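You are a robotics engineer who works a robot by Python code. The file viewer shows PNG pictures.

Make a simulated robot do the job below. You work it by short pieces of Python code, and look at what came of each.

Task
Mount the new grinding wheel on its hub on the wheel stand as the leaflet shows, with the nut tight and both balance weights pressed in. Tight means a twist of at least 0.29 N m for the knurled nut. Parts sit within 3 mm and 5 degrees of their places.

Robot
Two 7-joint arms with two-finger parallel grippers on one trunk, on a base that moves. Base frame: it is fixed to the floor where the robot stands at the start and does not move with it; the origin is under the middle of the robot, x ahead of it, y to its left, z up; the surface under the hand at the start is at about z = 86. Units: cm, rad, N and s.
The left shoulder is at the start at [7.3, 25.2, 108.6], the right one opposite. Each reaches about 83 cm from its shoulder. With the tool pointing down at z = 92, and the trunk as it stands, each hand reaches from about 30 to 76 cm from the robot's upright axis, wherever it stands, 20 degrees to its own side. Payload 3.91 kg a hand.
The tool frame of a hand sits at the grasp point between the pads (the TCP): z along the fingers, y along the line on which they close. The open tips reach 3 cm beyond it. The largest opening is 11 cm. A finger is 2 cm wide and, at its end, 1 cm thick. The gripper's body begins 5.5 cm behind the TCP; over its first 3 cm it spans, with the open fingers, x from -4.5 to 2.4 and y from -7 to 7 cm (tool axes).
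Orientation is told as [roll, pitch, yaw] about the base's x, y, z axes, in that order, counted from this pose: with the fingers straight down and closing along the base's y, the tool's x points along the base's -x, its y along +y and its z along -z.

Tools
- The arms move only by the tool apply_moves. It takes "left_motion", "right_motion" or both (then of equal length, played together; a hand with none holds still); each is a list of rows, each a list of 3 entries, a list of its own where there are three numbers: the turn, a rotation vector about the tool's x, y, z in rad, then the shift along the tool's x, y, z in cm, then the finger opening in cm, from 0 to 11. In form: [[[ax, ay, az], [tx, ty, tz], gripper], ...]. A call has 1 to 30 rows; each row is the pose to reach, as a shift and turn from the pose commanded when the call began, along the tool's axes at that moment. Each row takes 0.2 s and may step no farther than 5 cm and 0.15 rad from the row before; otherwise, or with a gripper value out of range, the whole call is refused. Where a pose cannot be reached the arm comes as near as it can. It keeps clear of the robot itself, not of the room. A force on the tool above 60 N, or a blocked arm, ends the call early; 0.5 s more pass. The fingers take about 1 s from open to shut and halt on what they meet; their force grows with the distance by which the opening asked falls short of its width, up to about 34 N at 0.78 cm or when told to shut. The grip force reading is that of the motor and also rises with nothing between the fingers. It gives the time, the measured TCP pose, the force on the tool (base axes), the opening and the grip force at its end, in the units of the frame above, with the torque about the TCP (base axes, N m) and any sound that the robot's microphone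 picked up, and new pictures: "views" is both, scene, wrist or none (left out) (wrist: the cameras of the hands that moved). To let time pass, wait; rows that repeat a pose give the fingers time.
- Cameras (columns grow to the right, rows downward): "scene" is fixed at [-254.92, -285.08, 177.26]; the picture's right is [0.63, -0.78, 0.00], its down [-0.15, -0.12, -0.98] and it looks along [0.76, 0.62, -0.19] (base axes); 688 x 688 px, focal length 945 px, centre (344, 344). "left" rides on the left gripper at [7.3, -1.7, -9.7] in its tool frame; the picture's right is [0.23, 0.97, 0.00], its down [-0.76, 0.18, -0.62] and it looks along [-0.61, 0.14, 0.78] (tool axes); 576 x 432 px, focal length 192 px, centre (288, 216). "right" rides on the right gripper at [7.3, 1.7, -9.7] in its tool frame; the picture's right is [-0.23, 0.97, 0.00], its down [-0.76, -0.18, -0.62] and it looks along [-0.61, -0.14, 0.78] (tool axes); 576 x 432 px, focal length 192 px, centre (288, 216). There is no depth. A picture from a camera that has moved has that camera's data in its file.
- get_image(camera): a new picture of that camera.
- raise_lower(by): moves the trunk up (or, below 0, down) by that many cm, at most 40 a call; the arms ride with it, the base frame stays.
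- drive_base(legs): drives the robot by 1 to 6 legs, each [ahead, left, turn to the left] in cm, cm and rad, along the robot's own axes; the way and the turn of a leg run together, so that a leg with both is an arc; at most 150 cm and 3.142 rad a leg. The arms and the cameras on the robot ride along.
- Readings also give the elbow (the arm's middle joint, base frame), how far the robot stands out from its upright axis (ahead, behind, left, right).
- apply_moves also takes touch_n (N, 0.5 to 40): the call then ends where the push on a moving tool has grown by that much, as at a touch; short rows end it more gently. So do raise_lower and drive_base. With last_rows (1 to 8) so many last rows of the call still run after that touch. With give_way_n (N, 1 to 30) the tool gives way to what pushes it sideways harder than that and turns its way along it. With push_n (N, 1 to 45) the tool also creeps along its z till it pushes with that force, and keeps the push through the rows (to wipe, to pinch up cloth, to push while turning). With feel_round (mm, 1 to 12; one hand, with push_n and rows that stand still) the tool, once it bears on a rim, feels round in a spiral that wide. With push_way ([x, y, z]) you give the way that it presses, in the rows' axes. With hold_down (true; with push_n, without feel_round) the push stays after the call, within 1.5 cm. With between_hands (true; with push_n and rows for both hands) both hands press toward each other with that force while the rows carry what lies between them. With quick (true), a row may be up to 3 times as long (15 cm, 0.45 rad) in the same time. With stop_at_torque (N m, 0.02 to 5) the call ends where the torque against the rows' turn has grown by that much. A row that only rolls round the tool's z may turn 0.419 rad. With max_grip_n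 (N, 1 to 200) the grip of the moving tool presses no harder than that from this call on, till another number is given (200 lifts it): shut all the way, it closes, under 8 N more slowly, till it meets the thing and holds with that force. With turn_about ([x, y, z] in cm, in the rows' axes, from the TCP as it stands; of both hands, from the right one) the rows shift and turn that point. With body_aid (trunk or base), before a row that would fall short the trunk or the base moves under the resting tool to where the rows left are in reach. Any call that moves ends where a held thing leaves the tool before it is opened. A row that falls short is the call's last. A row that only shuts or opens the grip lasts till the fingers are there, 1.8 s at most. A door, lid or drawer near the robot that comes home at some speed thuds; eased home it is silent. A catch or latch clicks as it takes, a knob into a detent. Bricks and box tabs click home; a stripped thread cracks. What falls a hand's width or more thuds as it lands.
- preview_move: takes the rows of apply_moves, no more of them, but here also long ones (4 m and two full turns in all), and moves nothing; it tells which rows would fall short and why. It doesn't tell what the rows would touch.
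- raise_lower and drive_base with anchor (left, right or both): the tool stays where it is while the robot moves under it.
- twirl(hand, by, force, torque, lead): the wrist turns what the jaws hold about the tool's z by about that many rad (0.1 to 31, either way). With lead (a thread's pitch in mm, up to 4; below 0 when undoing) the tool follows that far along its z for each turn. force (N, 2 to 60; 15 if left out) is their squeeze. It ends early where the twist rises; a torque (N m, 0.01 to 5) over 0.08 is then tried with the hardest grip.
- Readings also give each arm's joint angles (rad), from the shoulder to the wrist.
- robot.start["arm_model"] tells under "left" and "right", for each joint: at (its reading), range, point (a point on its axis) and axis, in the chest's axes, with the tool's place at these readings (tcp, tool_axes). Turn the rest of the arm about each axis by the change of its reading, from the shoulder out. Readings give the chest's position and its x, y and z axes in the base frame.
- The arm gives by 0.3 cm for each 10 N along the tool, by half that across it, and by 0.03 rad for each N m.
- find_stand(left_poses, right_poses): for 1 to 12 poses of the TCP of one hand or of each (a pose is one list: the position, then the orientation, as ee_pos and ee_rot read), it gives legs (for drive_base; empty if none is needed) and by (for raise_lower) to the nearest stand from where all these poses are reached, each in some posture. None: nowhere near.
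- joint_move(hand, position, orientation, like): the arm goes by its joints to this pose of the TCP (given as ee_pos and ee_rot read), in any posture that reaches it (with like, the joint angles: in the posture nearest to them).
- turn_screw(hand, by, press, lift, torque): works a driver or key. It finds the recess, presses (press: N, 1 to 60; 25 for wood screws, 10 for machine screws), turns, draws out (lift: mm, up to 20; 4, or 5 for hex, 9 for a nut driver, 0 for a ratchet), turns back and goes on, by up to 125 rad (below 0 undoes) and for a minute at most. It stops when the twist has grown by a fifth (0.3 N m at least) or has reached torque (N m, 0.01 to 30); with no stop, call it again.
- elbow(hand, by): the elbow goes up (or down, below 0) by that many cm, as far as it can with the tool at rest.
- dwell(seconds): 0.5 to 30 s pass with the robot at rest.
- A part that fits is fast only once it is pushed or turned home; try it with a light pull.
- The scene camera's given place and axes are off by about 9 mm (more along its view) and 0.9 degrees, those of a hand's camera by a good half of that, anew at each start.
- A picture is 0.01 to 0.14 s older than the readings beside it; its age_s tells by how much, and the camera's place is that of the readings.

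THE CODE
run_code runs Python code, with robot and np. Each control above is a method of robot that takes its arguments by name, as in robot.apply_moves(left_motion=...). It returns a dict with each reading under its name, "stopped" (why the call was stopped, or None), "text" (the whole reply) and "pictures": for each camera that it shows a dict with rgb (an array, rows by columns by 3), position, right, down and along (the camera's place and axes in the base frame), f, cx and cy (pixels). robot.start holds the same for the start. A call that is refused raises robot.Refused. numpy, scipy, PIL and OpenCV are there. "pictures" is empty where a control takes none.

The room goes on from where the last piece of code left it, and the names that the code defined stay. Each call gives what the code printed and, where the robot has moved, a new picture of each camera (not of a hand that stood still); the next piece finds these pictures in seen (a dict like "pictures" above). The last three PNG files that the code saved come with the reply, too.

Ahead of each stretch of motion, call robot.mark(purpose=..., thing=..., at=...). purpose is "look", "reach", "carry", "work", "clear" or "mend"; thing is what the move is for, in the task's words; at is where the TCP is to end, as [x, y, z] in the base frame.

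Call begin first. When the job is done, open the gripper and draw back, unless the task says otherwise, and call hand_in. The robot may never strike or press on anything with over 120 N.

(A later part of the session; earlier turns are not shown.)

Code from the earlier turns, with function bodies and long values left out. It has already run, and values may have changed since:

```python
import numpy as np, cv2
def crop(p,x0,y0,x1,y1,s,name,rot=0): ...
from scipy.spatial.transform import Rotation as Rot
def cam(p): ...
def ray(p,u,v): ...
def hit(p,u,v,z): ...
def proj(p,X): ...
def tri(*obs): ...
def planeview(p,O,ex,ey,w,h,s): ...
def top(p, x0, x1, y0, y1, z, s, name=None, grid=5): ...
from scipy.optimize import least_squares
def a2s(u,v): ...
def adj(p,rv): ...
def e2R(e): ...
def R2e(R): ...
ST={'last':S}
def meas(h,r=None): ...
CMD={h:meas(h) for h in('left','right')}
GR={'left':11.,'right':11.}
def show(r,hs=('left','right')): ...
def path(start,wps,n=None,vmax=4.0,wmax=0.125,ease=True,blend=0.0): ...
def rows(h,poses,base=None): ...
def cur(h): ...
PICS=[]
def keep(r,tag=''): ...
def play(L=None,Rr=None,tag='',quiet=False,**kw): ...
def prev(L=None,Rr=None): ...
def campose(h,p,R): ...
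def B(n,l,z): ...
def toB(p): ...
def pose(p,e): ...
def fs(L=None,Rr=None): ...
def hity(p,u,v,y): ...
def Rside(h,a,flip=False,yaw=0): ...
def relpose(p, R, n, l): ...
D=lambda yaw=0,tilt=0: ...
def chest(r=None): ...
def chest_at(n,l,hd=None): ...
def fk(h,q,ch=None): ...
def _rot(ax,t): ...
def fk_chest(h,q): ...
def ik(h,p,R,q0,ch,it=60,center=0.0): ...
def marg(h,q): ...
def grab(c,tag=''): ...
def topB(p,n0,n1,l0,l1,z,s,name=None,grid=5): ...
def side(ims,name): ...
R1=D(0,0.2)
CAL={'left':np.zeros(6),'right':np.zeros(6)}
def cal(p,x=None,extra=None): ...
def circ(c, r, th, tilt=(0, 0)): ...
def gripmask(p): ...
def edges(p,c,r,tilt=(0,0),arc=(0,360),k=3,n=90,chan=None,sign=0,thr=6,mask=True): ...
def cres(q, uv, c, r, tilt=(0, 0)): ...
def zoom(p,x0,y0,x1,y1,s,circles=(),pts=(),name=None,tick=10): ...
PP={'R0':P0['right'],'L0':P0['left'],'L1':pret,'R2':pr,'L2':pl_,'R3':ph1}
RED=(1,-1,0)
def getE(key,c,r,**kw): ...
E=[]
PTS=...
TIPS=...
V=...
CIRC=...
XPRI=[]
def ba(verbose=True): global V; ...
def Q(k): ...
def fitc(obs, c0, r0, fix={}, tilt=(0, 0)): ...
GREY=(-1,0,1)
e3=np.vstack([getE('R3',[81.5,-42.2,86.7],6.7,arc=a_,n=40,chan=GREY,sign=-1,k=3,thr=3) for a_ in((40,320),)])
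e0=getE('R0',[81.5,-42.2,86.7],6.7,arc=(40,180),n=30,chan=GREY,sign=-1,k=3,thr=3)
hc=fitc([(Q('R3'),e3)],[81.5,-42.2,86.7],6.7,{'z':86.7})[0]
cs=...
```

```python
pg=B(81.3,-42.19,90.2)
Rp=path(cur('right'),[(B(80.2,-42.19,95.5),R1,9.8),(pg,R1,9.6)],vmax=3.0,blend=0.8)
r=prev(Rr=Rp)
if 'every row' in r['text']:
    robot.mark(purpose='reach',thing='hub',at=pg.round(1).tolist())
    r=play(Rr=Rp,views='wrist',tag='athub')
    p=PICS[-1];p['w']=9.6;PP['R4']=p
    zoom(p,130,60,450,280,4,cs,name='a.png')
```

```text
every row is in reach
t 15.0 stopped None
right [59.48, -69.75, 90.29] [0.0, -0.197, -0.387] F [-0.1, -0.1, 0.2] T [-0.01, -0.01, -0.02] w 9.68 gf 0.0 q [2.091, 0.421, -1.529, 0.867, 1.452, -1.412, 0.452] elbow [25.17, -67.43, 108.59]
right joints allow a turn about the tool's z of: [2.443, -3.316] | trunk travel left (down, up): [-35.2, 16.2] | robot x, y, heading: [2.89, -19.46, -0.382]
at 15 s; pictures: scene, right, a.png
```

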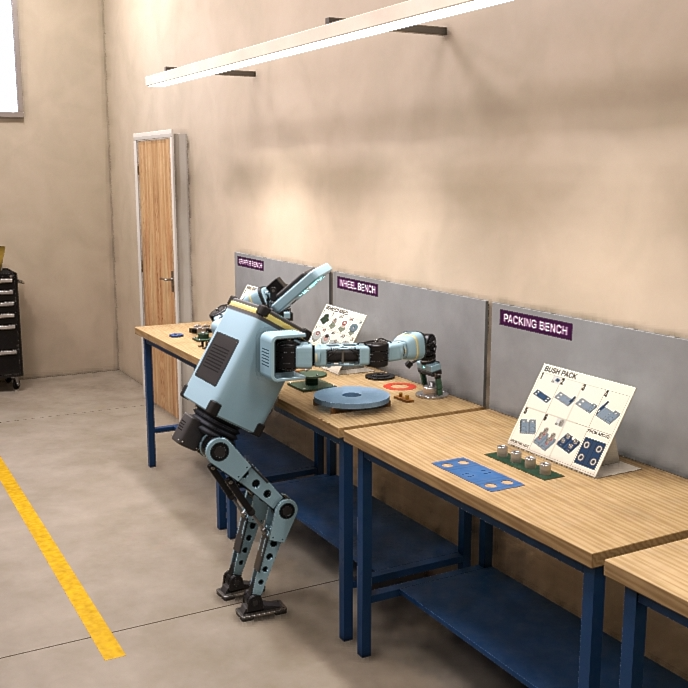

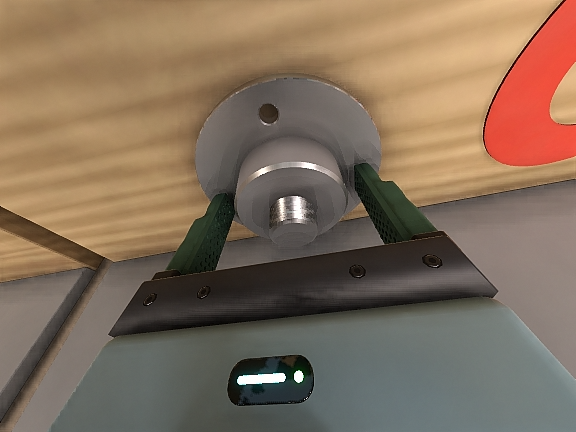

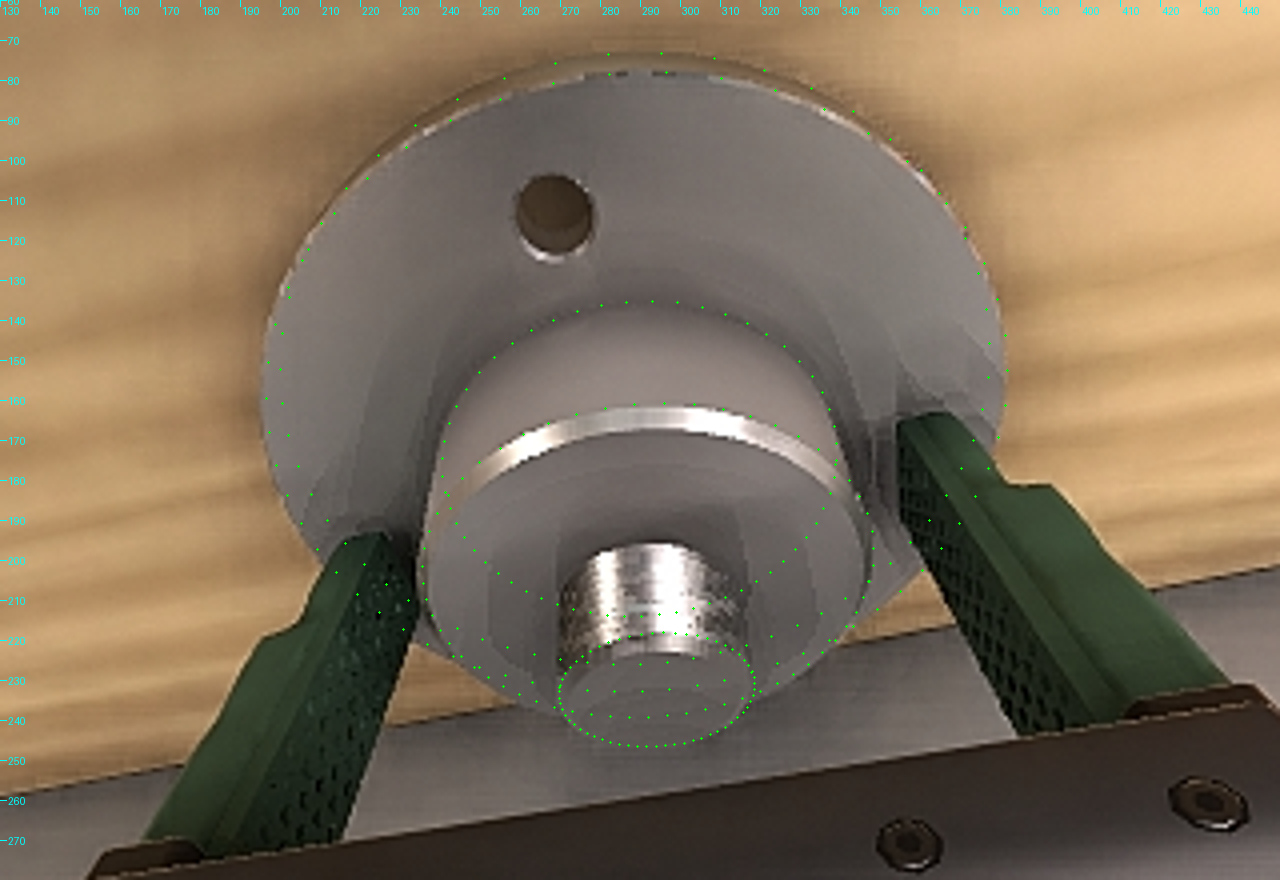

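```python
robot.mark(purpose='reach',thing='hub',at=pg.round(1).tolist())
r=play(Rr=[(pg,R1,6.0)],views='wrist',tag='hubgrip');p=PICS[-1];p['w']=7.5;PP['R5']=p
pv=B(55.5,-10.5,101);Rv=D(1.25,0.2)
Rp=path(cur('right'),[(B(80.6,-42.19,95),R1,6.0),(B(76,-39,99.5),D(0.15,0.2),6.0),(pv,Rv,6.0)],vmax=3.4,blend=0.8)
print(len(Rp));r2=prev(Rr=Rp+path(Rp[-1],[(B(45,-4.8,99),D(1.578,.2),6),(B(45,-4.8,96),D(1.578,.2),6)]))
print(proj(campose('right',pv,Rv),[B(*V['PpinL']),B(*V['PpinR'])]))
if r['right_grip_width']>7 and 'every row' in r2['text']:
    robot.mark(purpose='carry',thing='hub',at=pv.round(1).tolist())
    r=play(Rr=Rp,views='wrist',tag='hubcarry');p=PICS[-1];p['w']=7.5;PP['R6']=p
    zoom(p,130,0,576,280,3,name='a.png')
```

```text
t 15.5 stopped None
right [59.59, -69.71, 90.22] [0.002, -0.198, -0.385] F [0.3, 1.8, -0.6] T [0.01, -0.02, -0.02] w 7.54 gf 33.5 q [2.091, 0.419, -1.529, 0.866, 1.452, -1.41, 0.452] elbow [25.17, -67.09, 108.06]
right joints allow a turn about the tool's z of: [2.443, -3.316] | trunk travel left (down, up): [-35.2, 16.2] | robot x, y, heading: [2.89, -19.45, -0.382]
16
every row is in reach
[[416.11731499 172.41584487]
 [405.04358468  80.05107596]]
t 19.9 stopped None
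right [47.55, -30.53, 100.99] [0.004, -0.201, 0.867] F [0.0, -0.2, -22.5] T [-0.02, 0.03, 0.0] w 7.52 gf 33.9 q [2.246, 0.154, -1.407, 1.656, 1.676, -1.548, 0.272] elbow [29.91, -59.59, 113.92]
right joints allow a turn about the tool's z of: [2.793, -3.142] | trunk travel left (down, up): [-35.2, 16.2] | robot x, y, heading: [2.89, -19.46, -0.382]
at 20 s; pictures: scene, right, a.png
```

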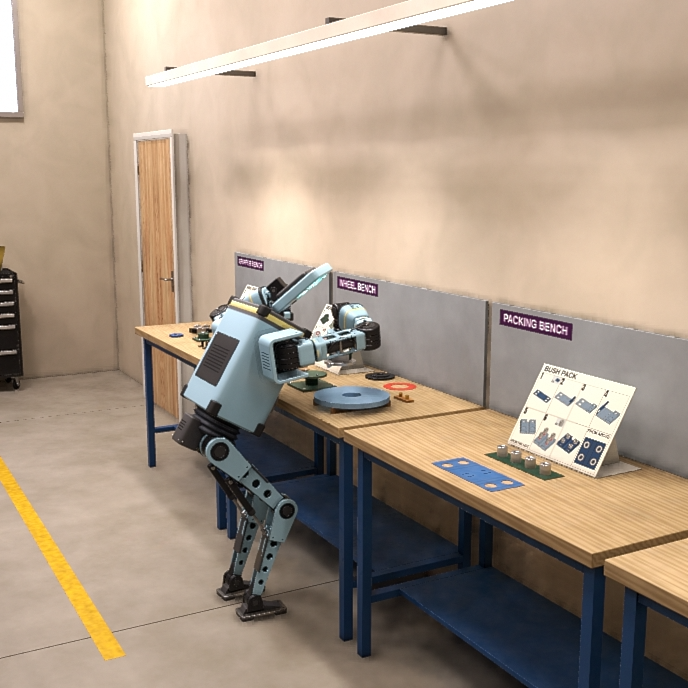

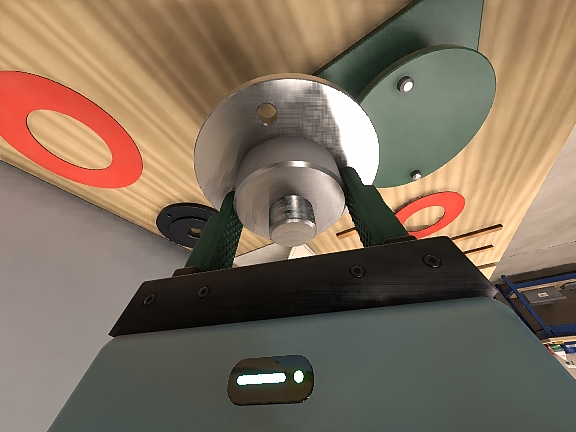

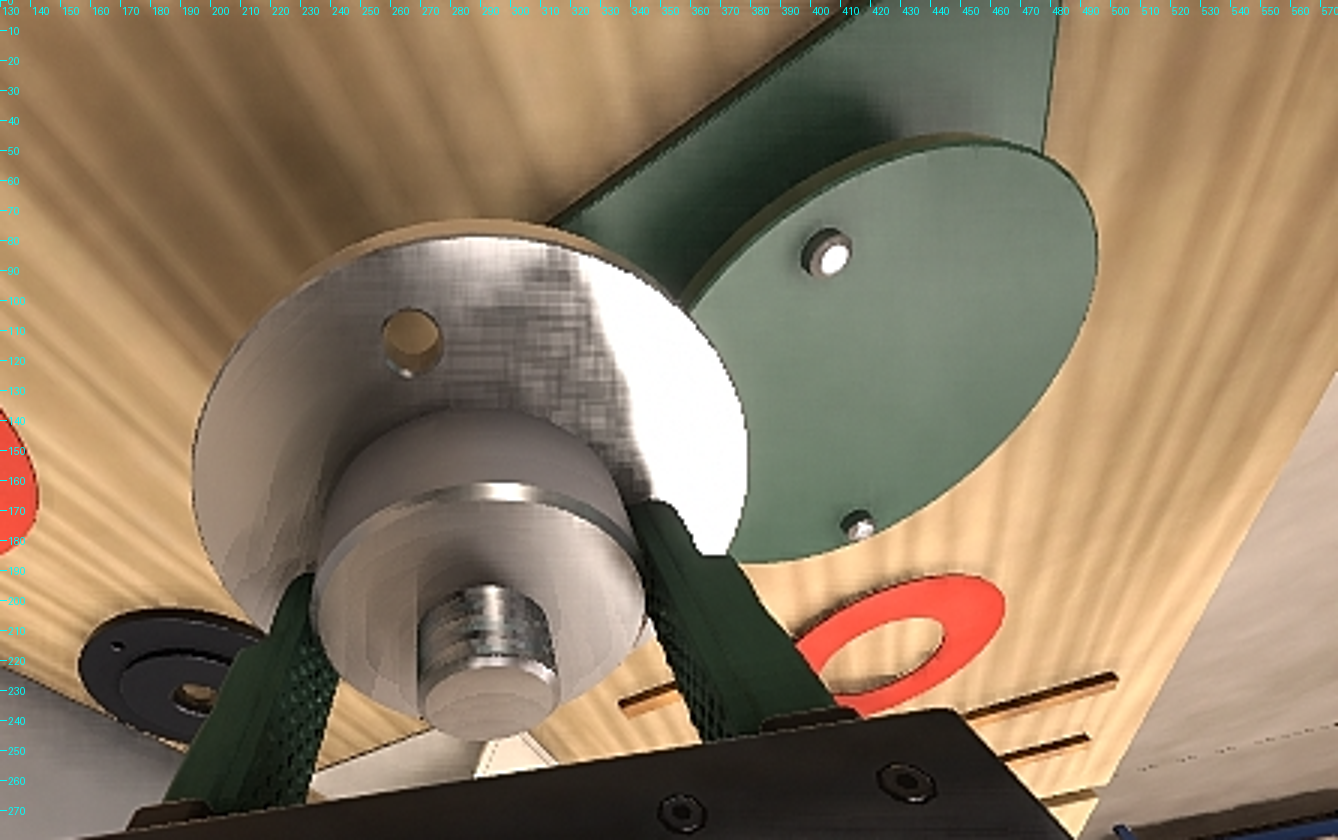

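```python
GREEN=(-1,1,0)
for k in('R4','R6'):
    E.append((k,'Bo',getE(k,V['Bc'],V['ro'][0],chan=RED,sign=-1,k=4)));E.append((k,'Bi',getE(k,V['Bc'],V['ri'][0],chan=RED,sign=1,k=4,n=60)))
E.append(('R6','Ao',getE('R6',V['Ac'],V['ro'][0],tilt=V['At'],chan=RED,sign=-1,k=4)));E.append(('R6','Ai',getE('R6',V['Ac'],V['ri'][0],tilt=V['At'],chan=RED,sign=1,k=4,n=60)))
V['Sc']=[44.97,-4.5,91.6];V['Sr']=[6.8]
CIRC['S']=lambda V:(V['Sc'],V['Sr'][0],(0,0))
def farside(k,c,half=80):
    d=np.array(c[:2])-toB(cal(PP[k])['position'])[:2];a_=np.degrees(np.arctan2(d[1],d[0]));return (a_-half,a_+half)
eS={k:getE(k,V['Sc'],6.8,chan=GREEN,sign=-1,k=5,arc=farside(k,V['Sc'],70),n=50,thr=6) for k in('R0','L0','L2','R6')}
side([zoom(PP['R6'],350,30,510,200,4,[(V['Sc'],6.8)],eS['R6']),zoom(PP['L2'],0,80,130,205,3,[(V['Sc'],6.8)],eS['L2']),zoom(PP['R0'],370,120,460,200,4,[(V['Sc'],6.8)],eS['R0'])],'a.png')
side([zoom(PP['R6'],390,70,420,100,14,tick=5),zoom(PP['R6'],402,160,432,190,14,tick=5),zoom(PP['R6'],252,98,282,128,14,tick=5)],'b.png')
```

```text
at 20 s; pictures: a.png, b.png
```

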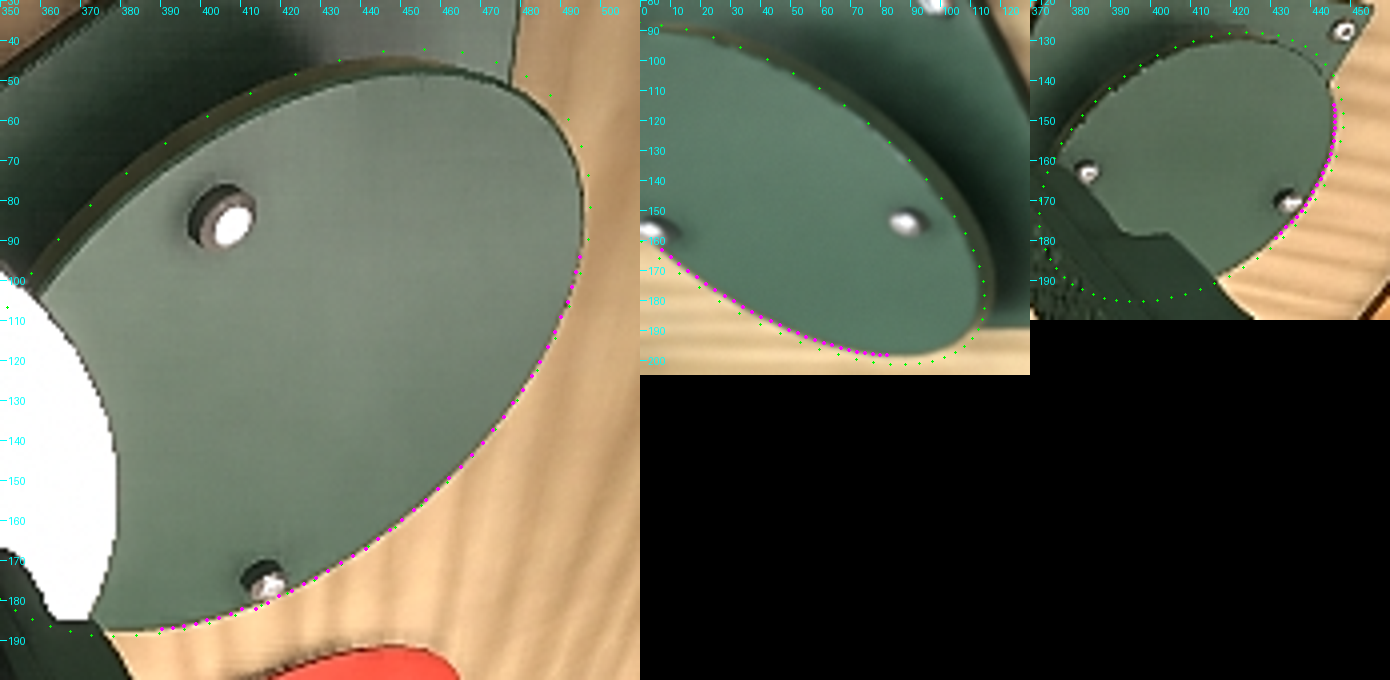

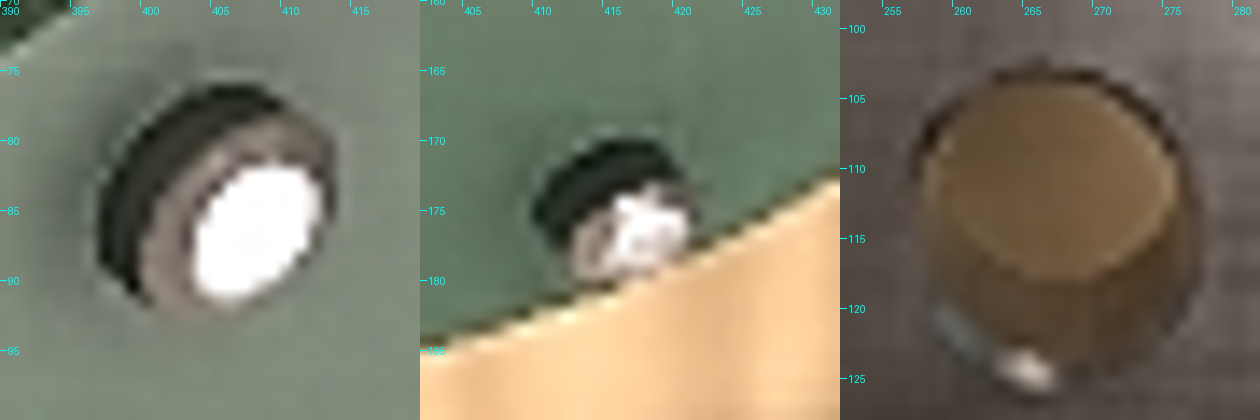

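```python
for k,e in eS.items(): E.append((k,'S',e))
PTS['pinR']['R6']=(408.3,86.4);PTS['pinL']['R6']=(417.3,177.7)
r=ba()
print({k:v.round(4) for k,v in V.items() if k.startswith('x')})
```

```text
Bc [ 78.626 -21.625  85.987] +- [0.055 0.037 0.114]
ro [7.184] +- [0.008]
ri [3.847] +- [0.006]
Ac [42.409 20.704 86.371] +- [0.053 0.042 0.114]
At [ 0.001 -0.069] +- [0.002 0.003]
Wc [ 44.26  -41.515  90.3  ] +- [0.059 0.044 0.164]
Wr [15.001] +- [0.047]
tip [0.962 2.918] +- [0.02  0.103]
PbNL [38.076  2.255 87.184] +- [0.058 0.062 0.14 ]
PbFL [51.645  2.35  87.283] +- [0.122 0.131 0.253]
PbFR [ 51.782 -11.254  87.201] +- [0.165 0.24  0.312]
PpinL [44.899  0.723 92.353] +- [0.053 0.054 0.124]
PpinR [44.93  -9.647 92.343] +- [0.057 0.053 0.124]
Phubhole [ 76.269 -42.239  86.957] +- [0.185 0.066 0.28 ]
PblkNL [ 65.468 -38.338  86.547] +- [0.061 0.056 0.259]
PblkFL [ 69.146 -38.269  86.534] +- [0.1   0.064 0.31 ]
PblkNR [ 65.576 -48.366  86.64 ] +- [0.069 0.104 0.297]
PblkFR [ 69.234 -48.292  86.656] +- [0.094 0.09  0.252]
PwR [ 67.341 -45.808  88.104] +- [0.076 0.071 0.242]
PwL [ 67.296 -40.807  88.123] +- [0.071 0.052 0.211]
Sc [44.943 -4.517 91.729] +- [0.046 0.041 0.119]
Sr [6.523] +- [0.037]
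calleft [ 0.0919 -0.1742  0.1395 -0.0014  0.0025  0.0008] +- [0.033 0.077 0.093 0.002 0.001 0.001]
calright [-0.1333 -0.1388 -0.0957 -0.0004  0.0003 -0.0008] +- [0.026 0.072 0.085 0.001 0.001 0.001]
{'R0Bo': 0.13, 'R0Bi': 0.12, 'L0Bo': 0.11, 'L0Bi': 0.13, 'R3Bo': 0.15, 'R3Bi': 0.11, 'R0Ao': 0.1, 'R0Ai': 0.1, 'L0Ao': 0.16, 'L0Ai': 0.14, 'L1Ao': 0.22, 'L1Ai': 0.24, 'L2Ao': 0.15, 'L2Ai': 0.1, 'R0Wo': 0.1, 'R2Wo': 0.11, 'R4Bo': 0.1, 'R4Bi': 0.12, 'R6Bo': 0.15, 'R6Bi': 0.11, 'R6Ao': 0.1, 'R6Ai': 0.11, 'R0S': 0.12, 'L0S': 1.7, 'L2S': 0.14, 'R6S': 0.18, 'R0bNL': 0.18, 'L0bNL': 0.26, 'L2bNL': 0.18, 'L0bFL': 0.09, 'L2bFL': 0.08, 'R0bFR': 0.17, 'R2bFR': 0.14, 'R0pinL': 0.53, 'L0pinL': 0.12, 'L2pinL': 0.13, 'R6pinL': 0.59, 'R0pinR': 0.45, 'L2pinR': 0.45, 'R6pinR': 0.39, 'R3hubhole': 0.02, 'R2hubhole': 0.08, 'R0hubhole': 0.08, 'R3blkNL': 0.06, 'R0blkNL': 0.21, 'R3blkFL': 0.11, 'R0blkFL': 0.32, 'R3blkNR': 0.15, 'R2blkNR': 0.63, 'R3blkFR': 0.03, 'R2blkFR': 0.1, 'R3wR': 0.04, 'R2wR': 0.13, 'R3wL': 0.06, 'R2wL': 0.12, 'R0wL': 0.28, 'tipR01-1': 0.09, 'tipR0-1-1': 0.24, 'tipR011': 0.57, 'tipR0-11': 0.26, 'tipL01-1': 0.17, 'tipL0-1-1': 0.25, 'tipL011': 0.24, 'tipL0-11': 0.94}
{'xR0': array([ 0.0213, -0.0006, -0.0673,  0.0001,  0.0003,  0.0004]), 'xL0': array([ 0.0062, -0.0504, -0.0057, -0.0015, -0.0003, -0.0009]), 'xL1': array([ 0.0043, -0.0082,  0.0024, -0.    , -0.0003, -0.0004]), 'xR2': array([ 0.0229, -0.0001,  0.0279,  0.0004, -0.0006, -0.0002]), 'xL2': array([ 0.0172,  0.0634, -0.0227,  0.0013,  0.0004,  0.0014]), 'xR3': array([-0.0177, -0.0075, -0.0033, -0.0006,  0.0001,  0.0009]), 'xR4': array([ 0.0139, -0.0051, -0.0028, -0.0002, -0.0002, -0.    ]), 'xR5': array([ 0., -0.,  0.,  0., -0.,  0.]), 'xR6': array([-0.1278, -0.0274,  0.0075, -0.0002,  0.0006, -0.0011])}
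at 20 s; pictures: none, as the robot has not moved
```

```python
E=[e for e in E if not(e[0]=='L0' and e[1]=='S')]
e4=getE('R4',[81.6,-42.2,86.8],6.8,arc=(95,265),n=60,chan=GREY,sign=-1,k=3,thr=3)
h4=getE('R4',[76.35,-42.2,86.8],.6,n=40,chan=(1,1,1),sign=1,k=3,thr=10)
h3=getE('R3',[76.35,-42.2,86.8],.6,n=20,chan=(1,1,1),sign=1,k=2,thr=10)
print('flange',fitc([(Q('R3'),e3),(Q('R4'),e4)],[81.6,-42.2,86.8],6.8))
print('hole',fitc([(Q('R3'),h3),(Q('R4'),h4)],[76.35,-42.2,86.8],.6))
for k,e,h_ in(('R3',e3,h3),('R4',e4,h4)): print(k,fitc([(Q(k),e)],[81.6,-42.2,86.8],6.8,{'z':86.8}),fitc([(Q(k),h_)],[76.35,-42.2,86.8],.6,{'z':86.8}))
# in hand: carry R5's geometry to R6
t5,T5=PP['R5']['tool'];t6,T6=PP['R6']['tool']
c6=toB(t6+T6@T5.T@(B(81.6,-42.2,86.8)-t5));h6c=toB(t6+T6@T5.T@(B(76.35,-42.2,86.8)-t5));print(c6,h6c)
a0=np.degrees(1.25)
e6=getE('R6',c6,6.8,arc=(a0+90,a0+270),n=60,k=3,thr=8)
h6=getE('R6',h6c,.6,n=40,chan=GREY,sign=1,k=2,thr=2)
f6=fitc([(Q('R6'),e6)],c6,6.8,{'z':c6[2]});g6=fitc([(Q('R6'),h6)],h6c,.6,{'z':c6[2]});print(f6,g6)
side([zoom(PP['R4'],185,65,390,250,3.4,[],np.vstack([e4,h4])),zoom(PP['R6'],185,65,390,250,3.4,[(f6[0][:3],f6[0][3]),(f6[0][:3]+[0,0,2.8],3.78),(f6[0][:3]+[0,0,4.9],1.5)],np.vstack([e6,h6]))],'a.png')
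```

```text
flange (array([ 81.495, -42.223,  86.922,   6.743]), 0.29, 100)
hole (array([ 76.274, -42.255,  86.965,   0.541]), 0.14, 60)
R3 (array([ 81.565, -42.172,  86.8  ,   6.782]), 0.14, 40) (array([ 76.354, -42.235,  86.8  ,   0.538]), 0.16, 20)
R4 (array([ 81.6  , -42.249,  86.8  ,   6.818]), 0.25, 60) (array([ 76.336, -42.28 ,  86.8  ,   0.549]), 0.1, 40)
[ 55.48925603 -10.22426748  97.57094593] [ 53.8457502  -15.21036215  97.55518337]
(array([ 55.501, -10.48 ,  97.571,   6.68 ]), 0.2, 58) (array([ 53.865, -15.382,  97.571,   0.538]), 0.1, 23)
at 20 s; pictures: a.png
```

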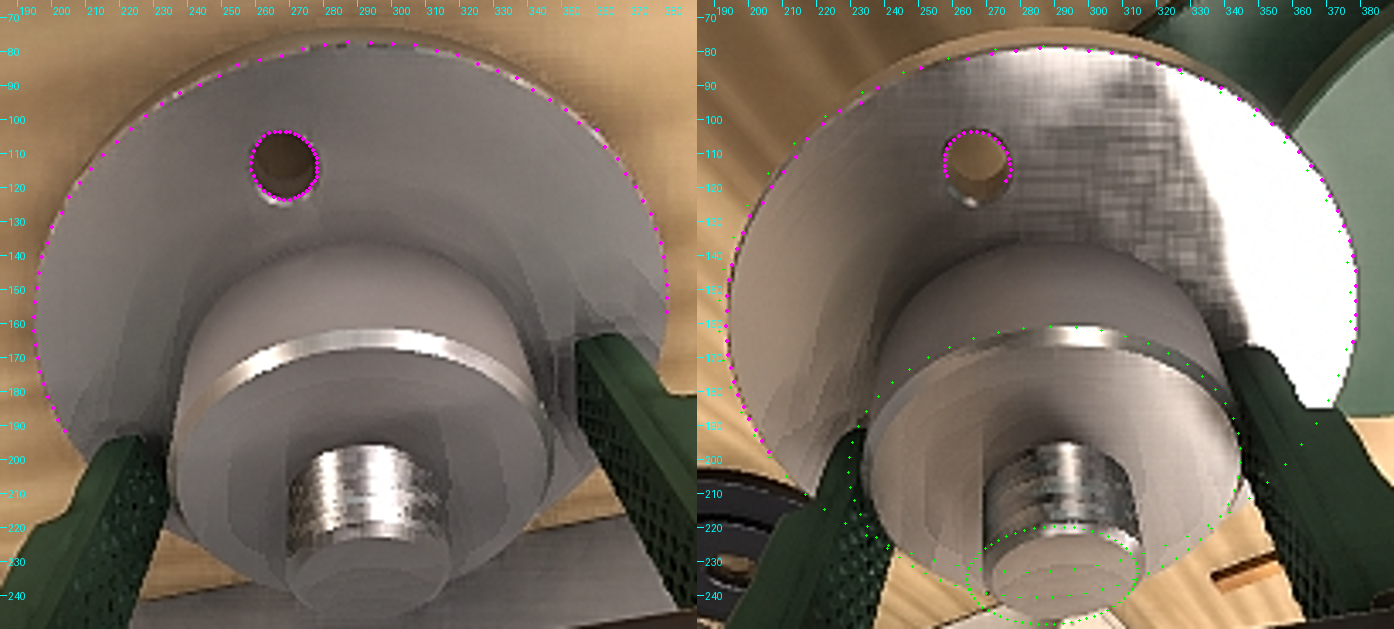

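```python
def tocam(q,X): c,R,*_=cam(q);return R@(np.asarray(X)-c)
def fromcam(q,x): c,R,*_=cam(q);return c+R.T@x
hc_cam=tocam(Q('R4'),B(81.56,-42.24,86.87))+[-0.10,0,0];hh_cam=tocam(Q('R4'),B(76.31,-42.27,86.87))+[-0.06,0,0]
hc6=fromcam(Q('R6'),hc_cam);hh6=fromcam(Q('R6'),hh_cam);print(toB(hc6),toB(hh6))
SC=np.array([44.93,-4.48])
def moveobj(h,c_now,c_new,dyaw):
    Rz=Rot.from_rotvec([0,0,dyaw]).as_matrix();p,R=CMD[h]
    return np.asarray(c_new)+Rz@(p-c_now),Rz@R
dv=toB(hc6-hh6);dyaw=np.radians(90.17)-np.arctan2(dv[1],dv[0]);print(np.degrees(dyaw))
ph,Rh=moveobj('right',hc6,B(*SC,92.35+0.87+0.5),dyaw);print(toB(ph),R2e(Rh))
Rp=path(cur('right'),[(ph+[0,0,1.2],Rh,6.0),(ph,Rh,6.0)],vmax=2.5,blend=0.6)
robot.mark(purpose='carry',thing='hub',at=ph.round(1).tolist())
r=play(Rr=Rp,views='wrist',tag='hubhover');p=PICS[-1];p['w']=7.5;PP['R7']=p
pL3=grab('left','hubhover');pL3['w']=5.4;PP['L3']=pL3
pins=[(list(V['PpinR']),.35),(list(V['PpinL']),.35),([*V['PpinR'][:2],91.8],.5),([*V['PpinL'][:2],91.8],.5)]
side([zoom(p,245,90,295,140,12,pins,tick=5),zoom(pL3,0,60,150,240,4,pins)],'a.png')
```

```text
[ 55.54353176 -10.35574398  97.42176035] [ 53.89412834 -15.33040594  97.40505522]
18.51350283815818
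[44.9345264  -4.63061316 97.29823965] [-1.11022302e-16 -2.00000000e-01  1.18914915e+00]
t 22.0 stopped None
right [39.84, -20.94, 97.13] [0.001, -0.197, 1.19] F [0.3, 0.0, -23.2] T [-0.05, 0.02, 0.0] w 7.52 gf 34.7 q [2.189, -0.017, -1.44, 1.808, 1.639, -1.487, 0.264] elbow [31.88, -54.66, 112.17]
right joints allow a turn about the tool's z of: [2.793, -3.142] | trunk travel left (down, up): [-35.2, 16.2] | robot x, y, heading: [2.89, -19.46, -0.382]
at 22 s; pictures: scene, right, a.png
```

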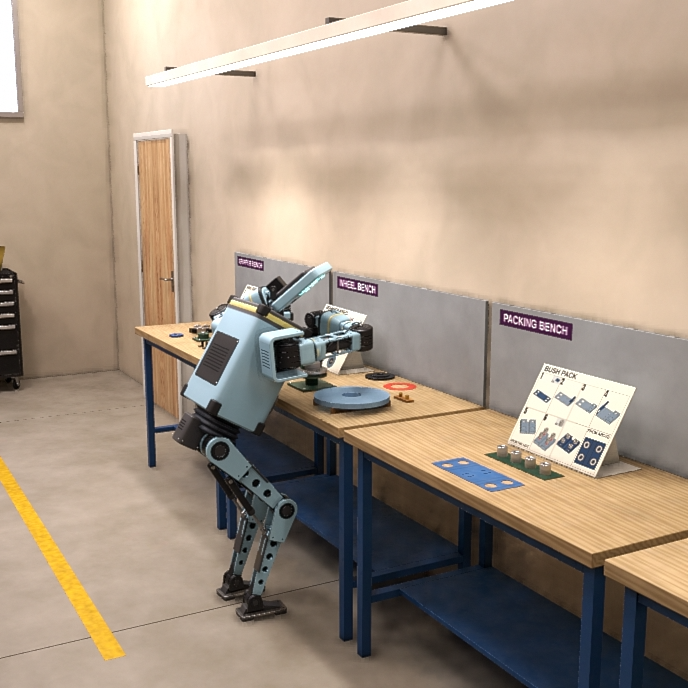

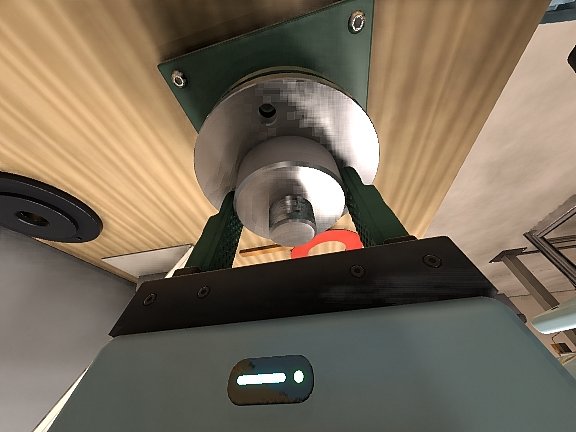

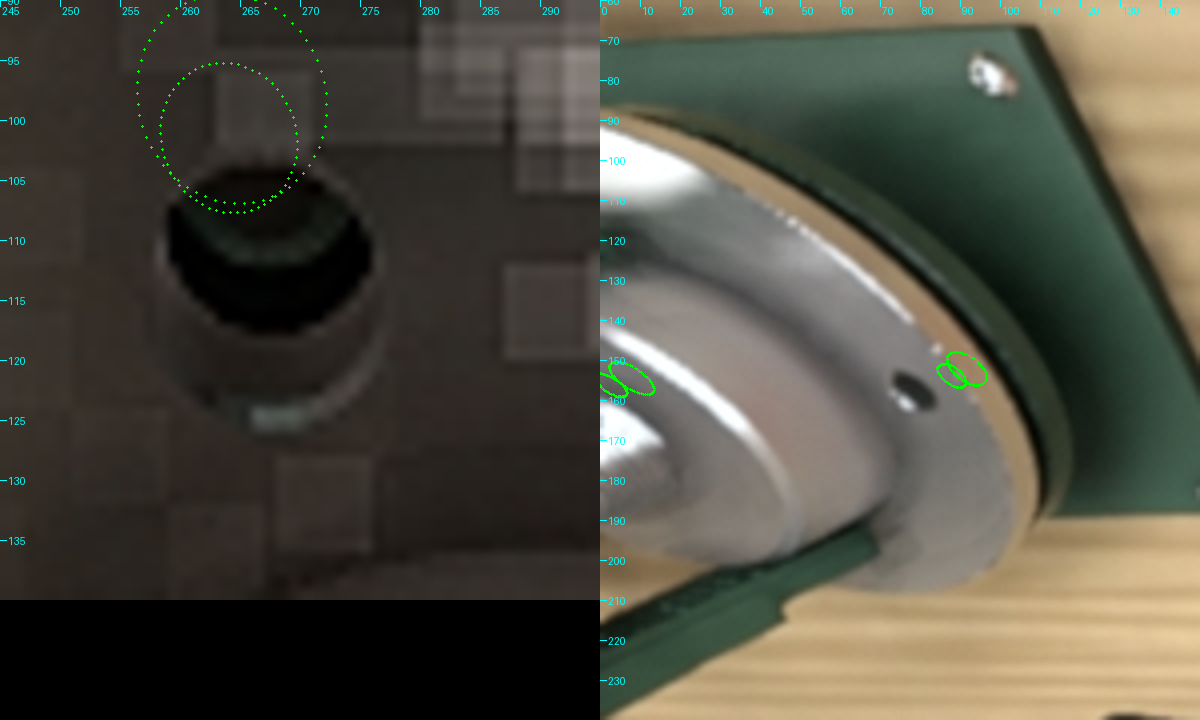

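```python
q=cal(PP['R7']);hh7=toB(fromcam(q,hh_cam));print('hole top',hh7,'centre',toB(fromcam(q,hc_cam)))
im=dict(PP['R7']);im['rgb']=np.clip((PP['R7']['rgb']/255.)**0.55*330,0,255).astype(np.uint8)
al=[(hh7,.55),(hh7-[0,0,.85],.55),(hh7-[0,0,1.37],.33),(hh7-[0,0,1.52],.5)]
q6=dict(PP['R6']);q6.update(Q('R6'))
side([zoom(im,252,97,284,129,18,al,tick=5),zoom(q6,390,70,422,102,18,[(V['PpinR'],.33),(V['PpinR']-[0,0,.15],.5),(V['PpinR']-[0,0,.6],.5)],tick=5)],'a.png')
print(toB(hit(cal(pL3),78,157.6,hh7[2])),V['PpinL'],toB(hit(cal(pL3),87.6,154,92.35)))
```

```text
hole top [44.71944932 -9.48005506 93.91465123] centre [44.70165315 -4.23909629 93.90431343]
[44.72204087  1.02747615 93.91465123] [44.89899008  0.72328784 92.35257518] [44.90011477  0.67112411 92.35      ]
at 22 s; pictures: a.png
```

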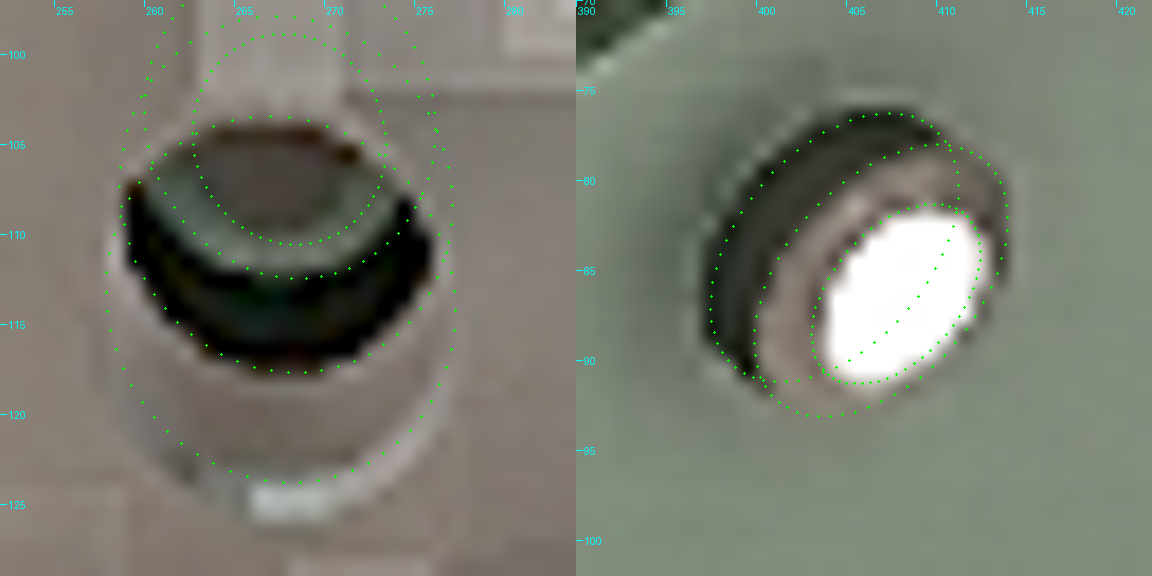

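```python
hcn=B(*SC,93.72);pa,Ra=moveobj('right',hcn,hcn+B(0.08,-0.05,0),-0.005)
robot.mark(purpose='carry',thing='hub',at=(pa-[0,0,1.15]).round(1).tolist())
Rp=[(pa-[0,0,d],Ra,6.0) for d in(0.2,0.45,0.7,0.95,1.2,1.45,1.7,1.9)]
r=play(Rr=Rp,views='wrist',touch_n=16,tag='hubdown');p=PICS[-1];p['w']=7.5;PP['R8']=p
print(toB(meas('right')[0]),toB(pa))
pL4=grab('left','hubdown');pL4['w']=5.4;PP['L4']=pL4
im=dict(p);im['rgb']=np.clip((p['rgb']/255.)**0.6*300,0,255).astype(np.uint8)
side([zoom(im,245,90,295,140,12,tick=5),zoom(pL4,0,60,150,240,4)],'a.png')
```

```text
t 24.1 stopped stopped in row 8 (right hand): the force on the tool changed by as much as was asked; the commanded pose now lies on the row's line, as far along as the tool got
right [39.93, -21.14, 96.35] [0.011, -0.197, 1.183] F [-0.8, -1.3, -19.6] T [-0.11, 0.17, 0.05] w 7.54 gf 34.2 q [2.171, -0.012, -1.452, 1.812, 1.627, -1.475, 0.265] elbow [31.93, -54.77, 111.9]
right joints allow a turn about the tool's z of: [3.142, -3.142] | trunk travel left (down, up): [-35.5, 15.9] | robot x, y, heading: [2.89, -19.46, -0.382] | stopped in row 8 (right hand): the force on the tool changed by as much as was asked; the commanded pose now lies on the row's line, as far along as the tool got
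[44.9416347  -4.64262541 96.35      ] [45.01377328 -4.68063391 97.29823965]
at 24 s; pictures: scene, right, a.png
```

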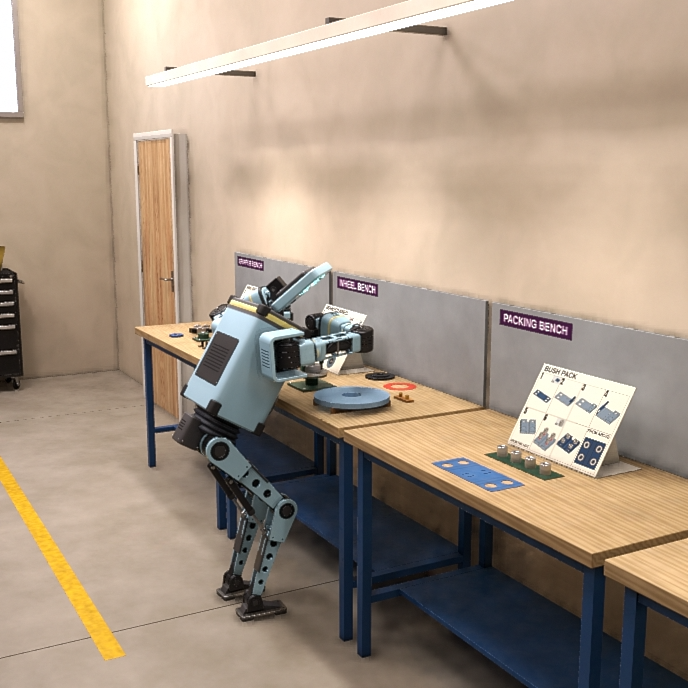

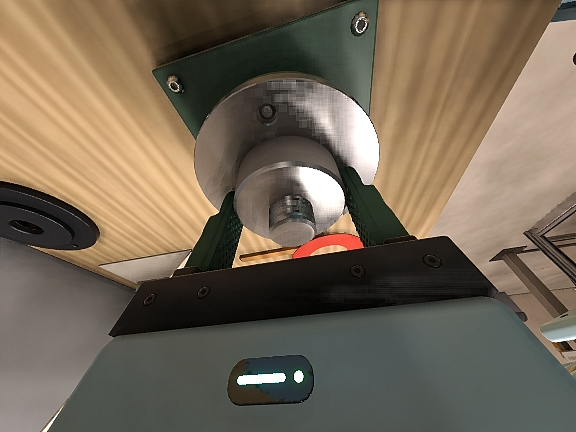

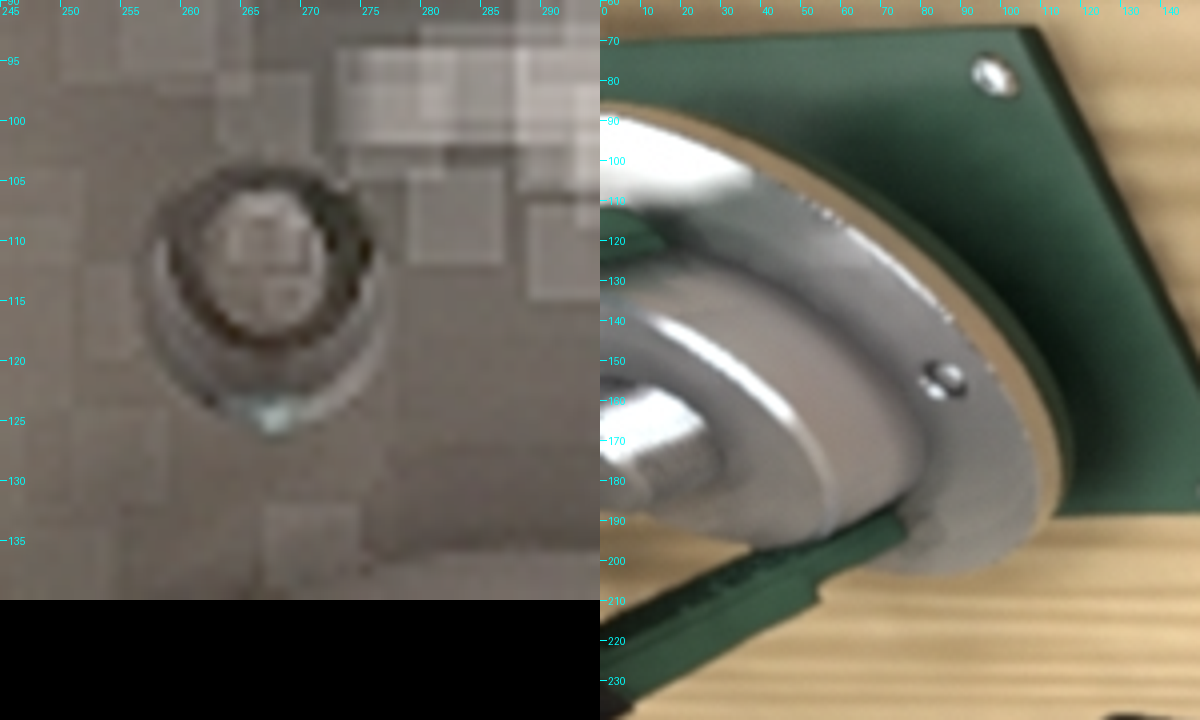

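```python
pn,Rn=CMD['right'];pn=pa-[0,0,1.05];Rn=Ra
robot.mark(purpose='clear',thing='hub',at=B(46,-21,103).round(1).tolist())
play(Rr=[(pn,Rn,9.4)],quiet=True)
print(ST['last']['right_wrist_force'],ST['last']['right_grip_width'])
Ac=V['Ac'];RA=D(0,0.069);zA=RA[:,2]
gA=B(Ac[0],Ac[1]+5.455,Ac[2]);pA=gA-zA*(2.95-0.4)
Rp=path(cur('right'),[(pn+[0,0,6],Rn,9.6),(B(46,-21,103),Rn,7.5)],vmax=3.6,blend=0.8)
Lp=path(cur('left'),[(pA-zA*5,RA,5.4),(pA-zA*1.5,RA,5.4)],n=len(Rp),blend=0.5)
r=prev(L=Lp,Rr=Rp)
if 'every row' in r['text']:
    robot.mark(purpose='reach',thing='first blotter',at=pA.round(1).tolist())
    r=play(L=Lp,Rr=Rp,views='wrist',tag='preA')
    for p in PICS[-2:]:
        k={'left':'L5','right':'R9'}[p['cam']];p['w']=r[p['cam']+'_grip_width'];PP[k]=p
    side([zoom(PP['L5'],60,30,380,260,2.4,[(Ac,7.18,V['At']),(Ac,3.85,V['At'])]),zoom(PP['R9'],220,100,380,250,4,[([*SC,92.6],6.8),([*SC,95.4],3.78),([*SC,97.5],1.5)])],'a.png')
```

```text
[0.7, 0.1, 2.2] 9.38
every row is in reach
t 28.0 stopped None
left [48.94, 8.28, 90.34] [0.001, -0.066, -0.389] F [0.2, 0.7, 0.0] T [0.0, 0.01, 0.03] w 5.41 gf 0.1 q [2.131, 1.738, -1.58, 2.367, 1.541, -1.532, 0.625] elbow [28.76, 33.48, 108.81]
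right [34.68, -36.8, 102.84] [-0.012, -0.206, 1.186] F [0.0, 0.2, 1.2] T [0.0, 0.02, 0.04] w 7.51 gf 0.0 q [2.22, 0.475, -1.264, 2.152, 1.817, -1.607, 0.154] elbow [23.6, -68.54, 113.59]
left joints allow a turn about the tool's z of: [3.491, -2.269] | right joints allow a turn about the tool's z of: [3.142, -3.142] | trunk travel left (down, up): [-35.5, 15.9] | robot x, y, heading: [2.89, -19.46, -0.382]
at 28 s; pictures: scene, right, left, a.png
```

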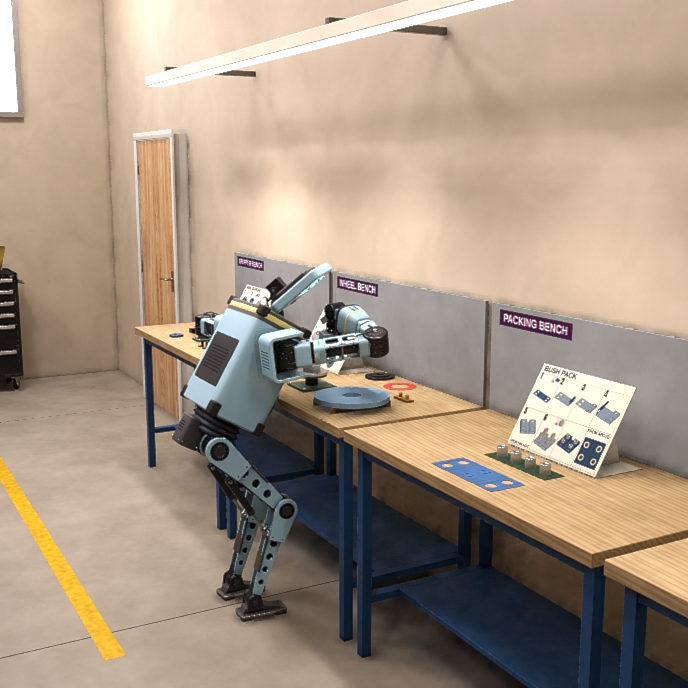

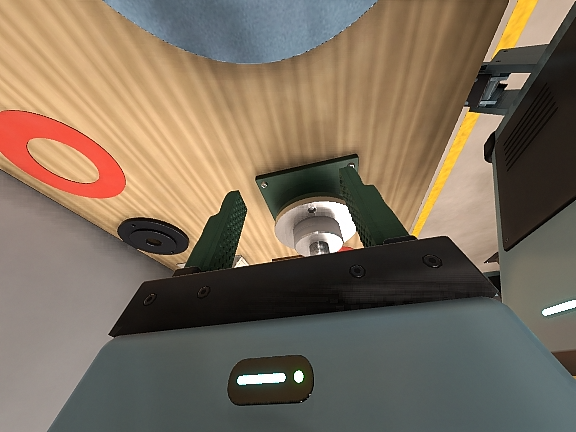

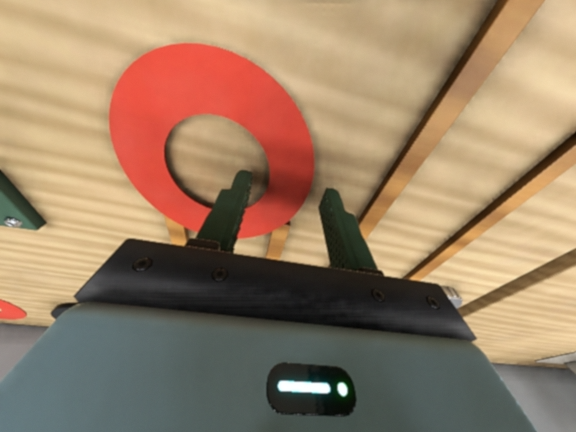

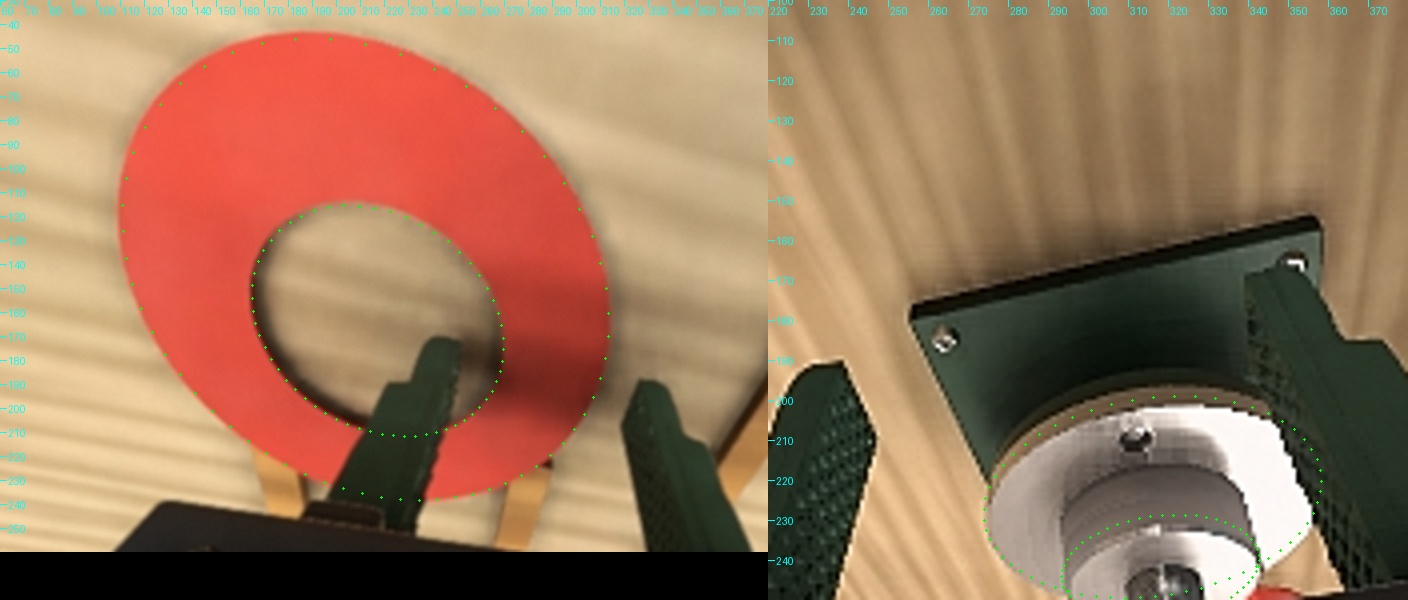

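```python
# true commanded pose of the right hand (the stop left it on the row's line, not at the measured pose)
pb,Rb=PP['R8']['tool'];pt,Rt=pa-[0,0,0.97],Ra;pc,Rc_=CMD['right']
CMD['right']=(pt+Rt@Rb.T@(pc-pb),Rt@Rb.T@Rc_);print(CMD['right'][0],R2e(CMD['right'][1]))
def play(L=None,Rr=None,tag='',quiet=False,**kw):
    a={}
    if L is not None and Rr is not None:
        while len(L)<len(Rr): L=L+[L[-1]]
        while len(Rr)<len(L): Rr=Rr+[Rr[-1]]
    if L is not None: a['left_motion']=rows('left',L)
    if Rr is not None: a['right_motion']=rows('right',Rr)
    r=robot.apply_moves(**a,**kw); n0=len(PICS); keep(r,tag)
    for p in PICS[n0:]:
        if p['cam']!='scene': p['w']=r[p['cam']+'_grip_width']
    for h,ps in(('left',L),('right',Rr)):
        if ps is None: continue
        pm,Rm=meas(h);old=cur(h);GR[h]=ps[-1][2]
        if r['stopped'] and not any(k in kw for k in('push_n','give_way_n','turn_about','last_rows')):
            seq=[old]+list(ps);best=None
            for a_,b_ in zip(seq,seq[1:]):
                for f in np.linspace(0,1,21):
                    p=np.array(a_[0])+(np.array(b_[0])-a_[0])*f;R=a_[1]@Rot.from_rotvec(Rot.from_matrix(a_[1].T@b_[1]).as_rotvec()*f).as_matrix()
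                    d=np.linalg.norm(p-pm)+5*Rot.from_matrix(R.T@Rm).magnitude()
                    if best is None or d<best[0]: best=(d,p,R)
            CMD[h]=best[1:]
        elif r['stopped'] or any(k in kw for k in('push_n','give_way_n','turn_about')) or np.linalg.norm(pm-ps[-1][0])>1.6: CMD[h]=(pm,Rm)
        else: CMD[h]=(np.array(ps[-1][0],float),ps[-1][1])
    if not quiet:
        hs=[h for h,ps in(('left',L),('right',Rr)) if ps is not None];show(r,hs)
        for h in hs: print('  ',h,'bench meas',toB(meas(h)[0]).round(2),'cmd',toB(CMD[h][0]).round(2))
    return r
robot.mark(purpose='reach',thing='first blotter',at=pA.round(1).tolist())
pA2=pA+B(-0.05,-0.03,0)
Lp=[(pA2-zA*d,RA,5.2) for d in(0.9,0.45,0.2,0.05,-0.1,-0.25,-0.4,-0.55)]
r=play(L=Lp,touch_n=2.5,views='wrist',tag='atA');PP['L6']=PICS[-1]
zoom(PP['L6'],60,30,380,260,3.4,[(Ac,7.18,V['At']),(Ac,3.85,V['At'])],name='a.png')
```

```text
[ 34.74676906 -36.75115013 102.94065766] [-0.01101024 -0.20298742  1.18533261]
t 29.4 stopped stopped in row 5 (left hand): the force on the tool changed by as much as was asked; the commanded pose now lies on the row's line, as far along as the tool got
left [48.98, 8.23, 89.06] [0.001, -0.066, -0.389] F [-0.5, 0.1, 1.0] T [-0.02, 0.02, 0.03] w 5.18 gf 0.1 q [2.101, 1.735, -1.6, 2.365, 1.508, -1.494, 0.628] elbow [28.77, 33.31, 108.91]
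left joints allow a turn about the tool's z of: [3.491, -2.269] | trunk travel left (down, up): [-35.3, 16.1] | robot x, y, heading: [2.89, -19.46, -0.382] | stopped in row 5 (left hand): the force on the tool changed by as much as was asked; the commanded pose now lies on the row's line, as far along as the tool got
   left bench meas [42.33 25.98 89.06] cmd [42.17 26.13 89.05]
at 29 s; pictures: scene, left, a.png
```

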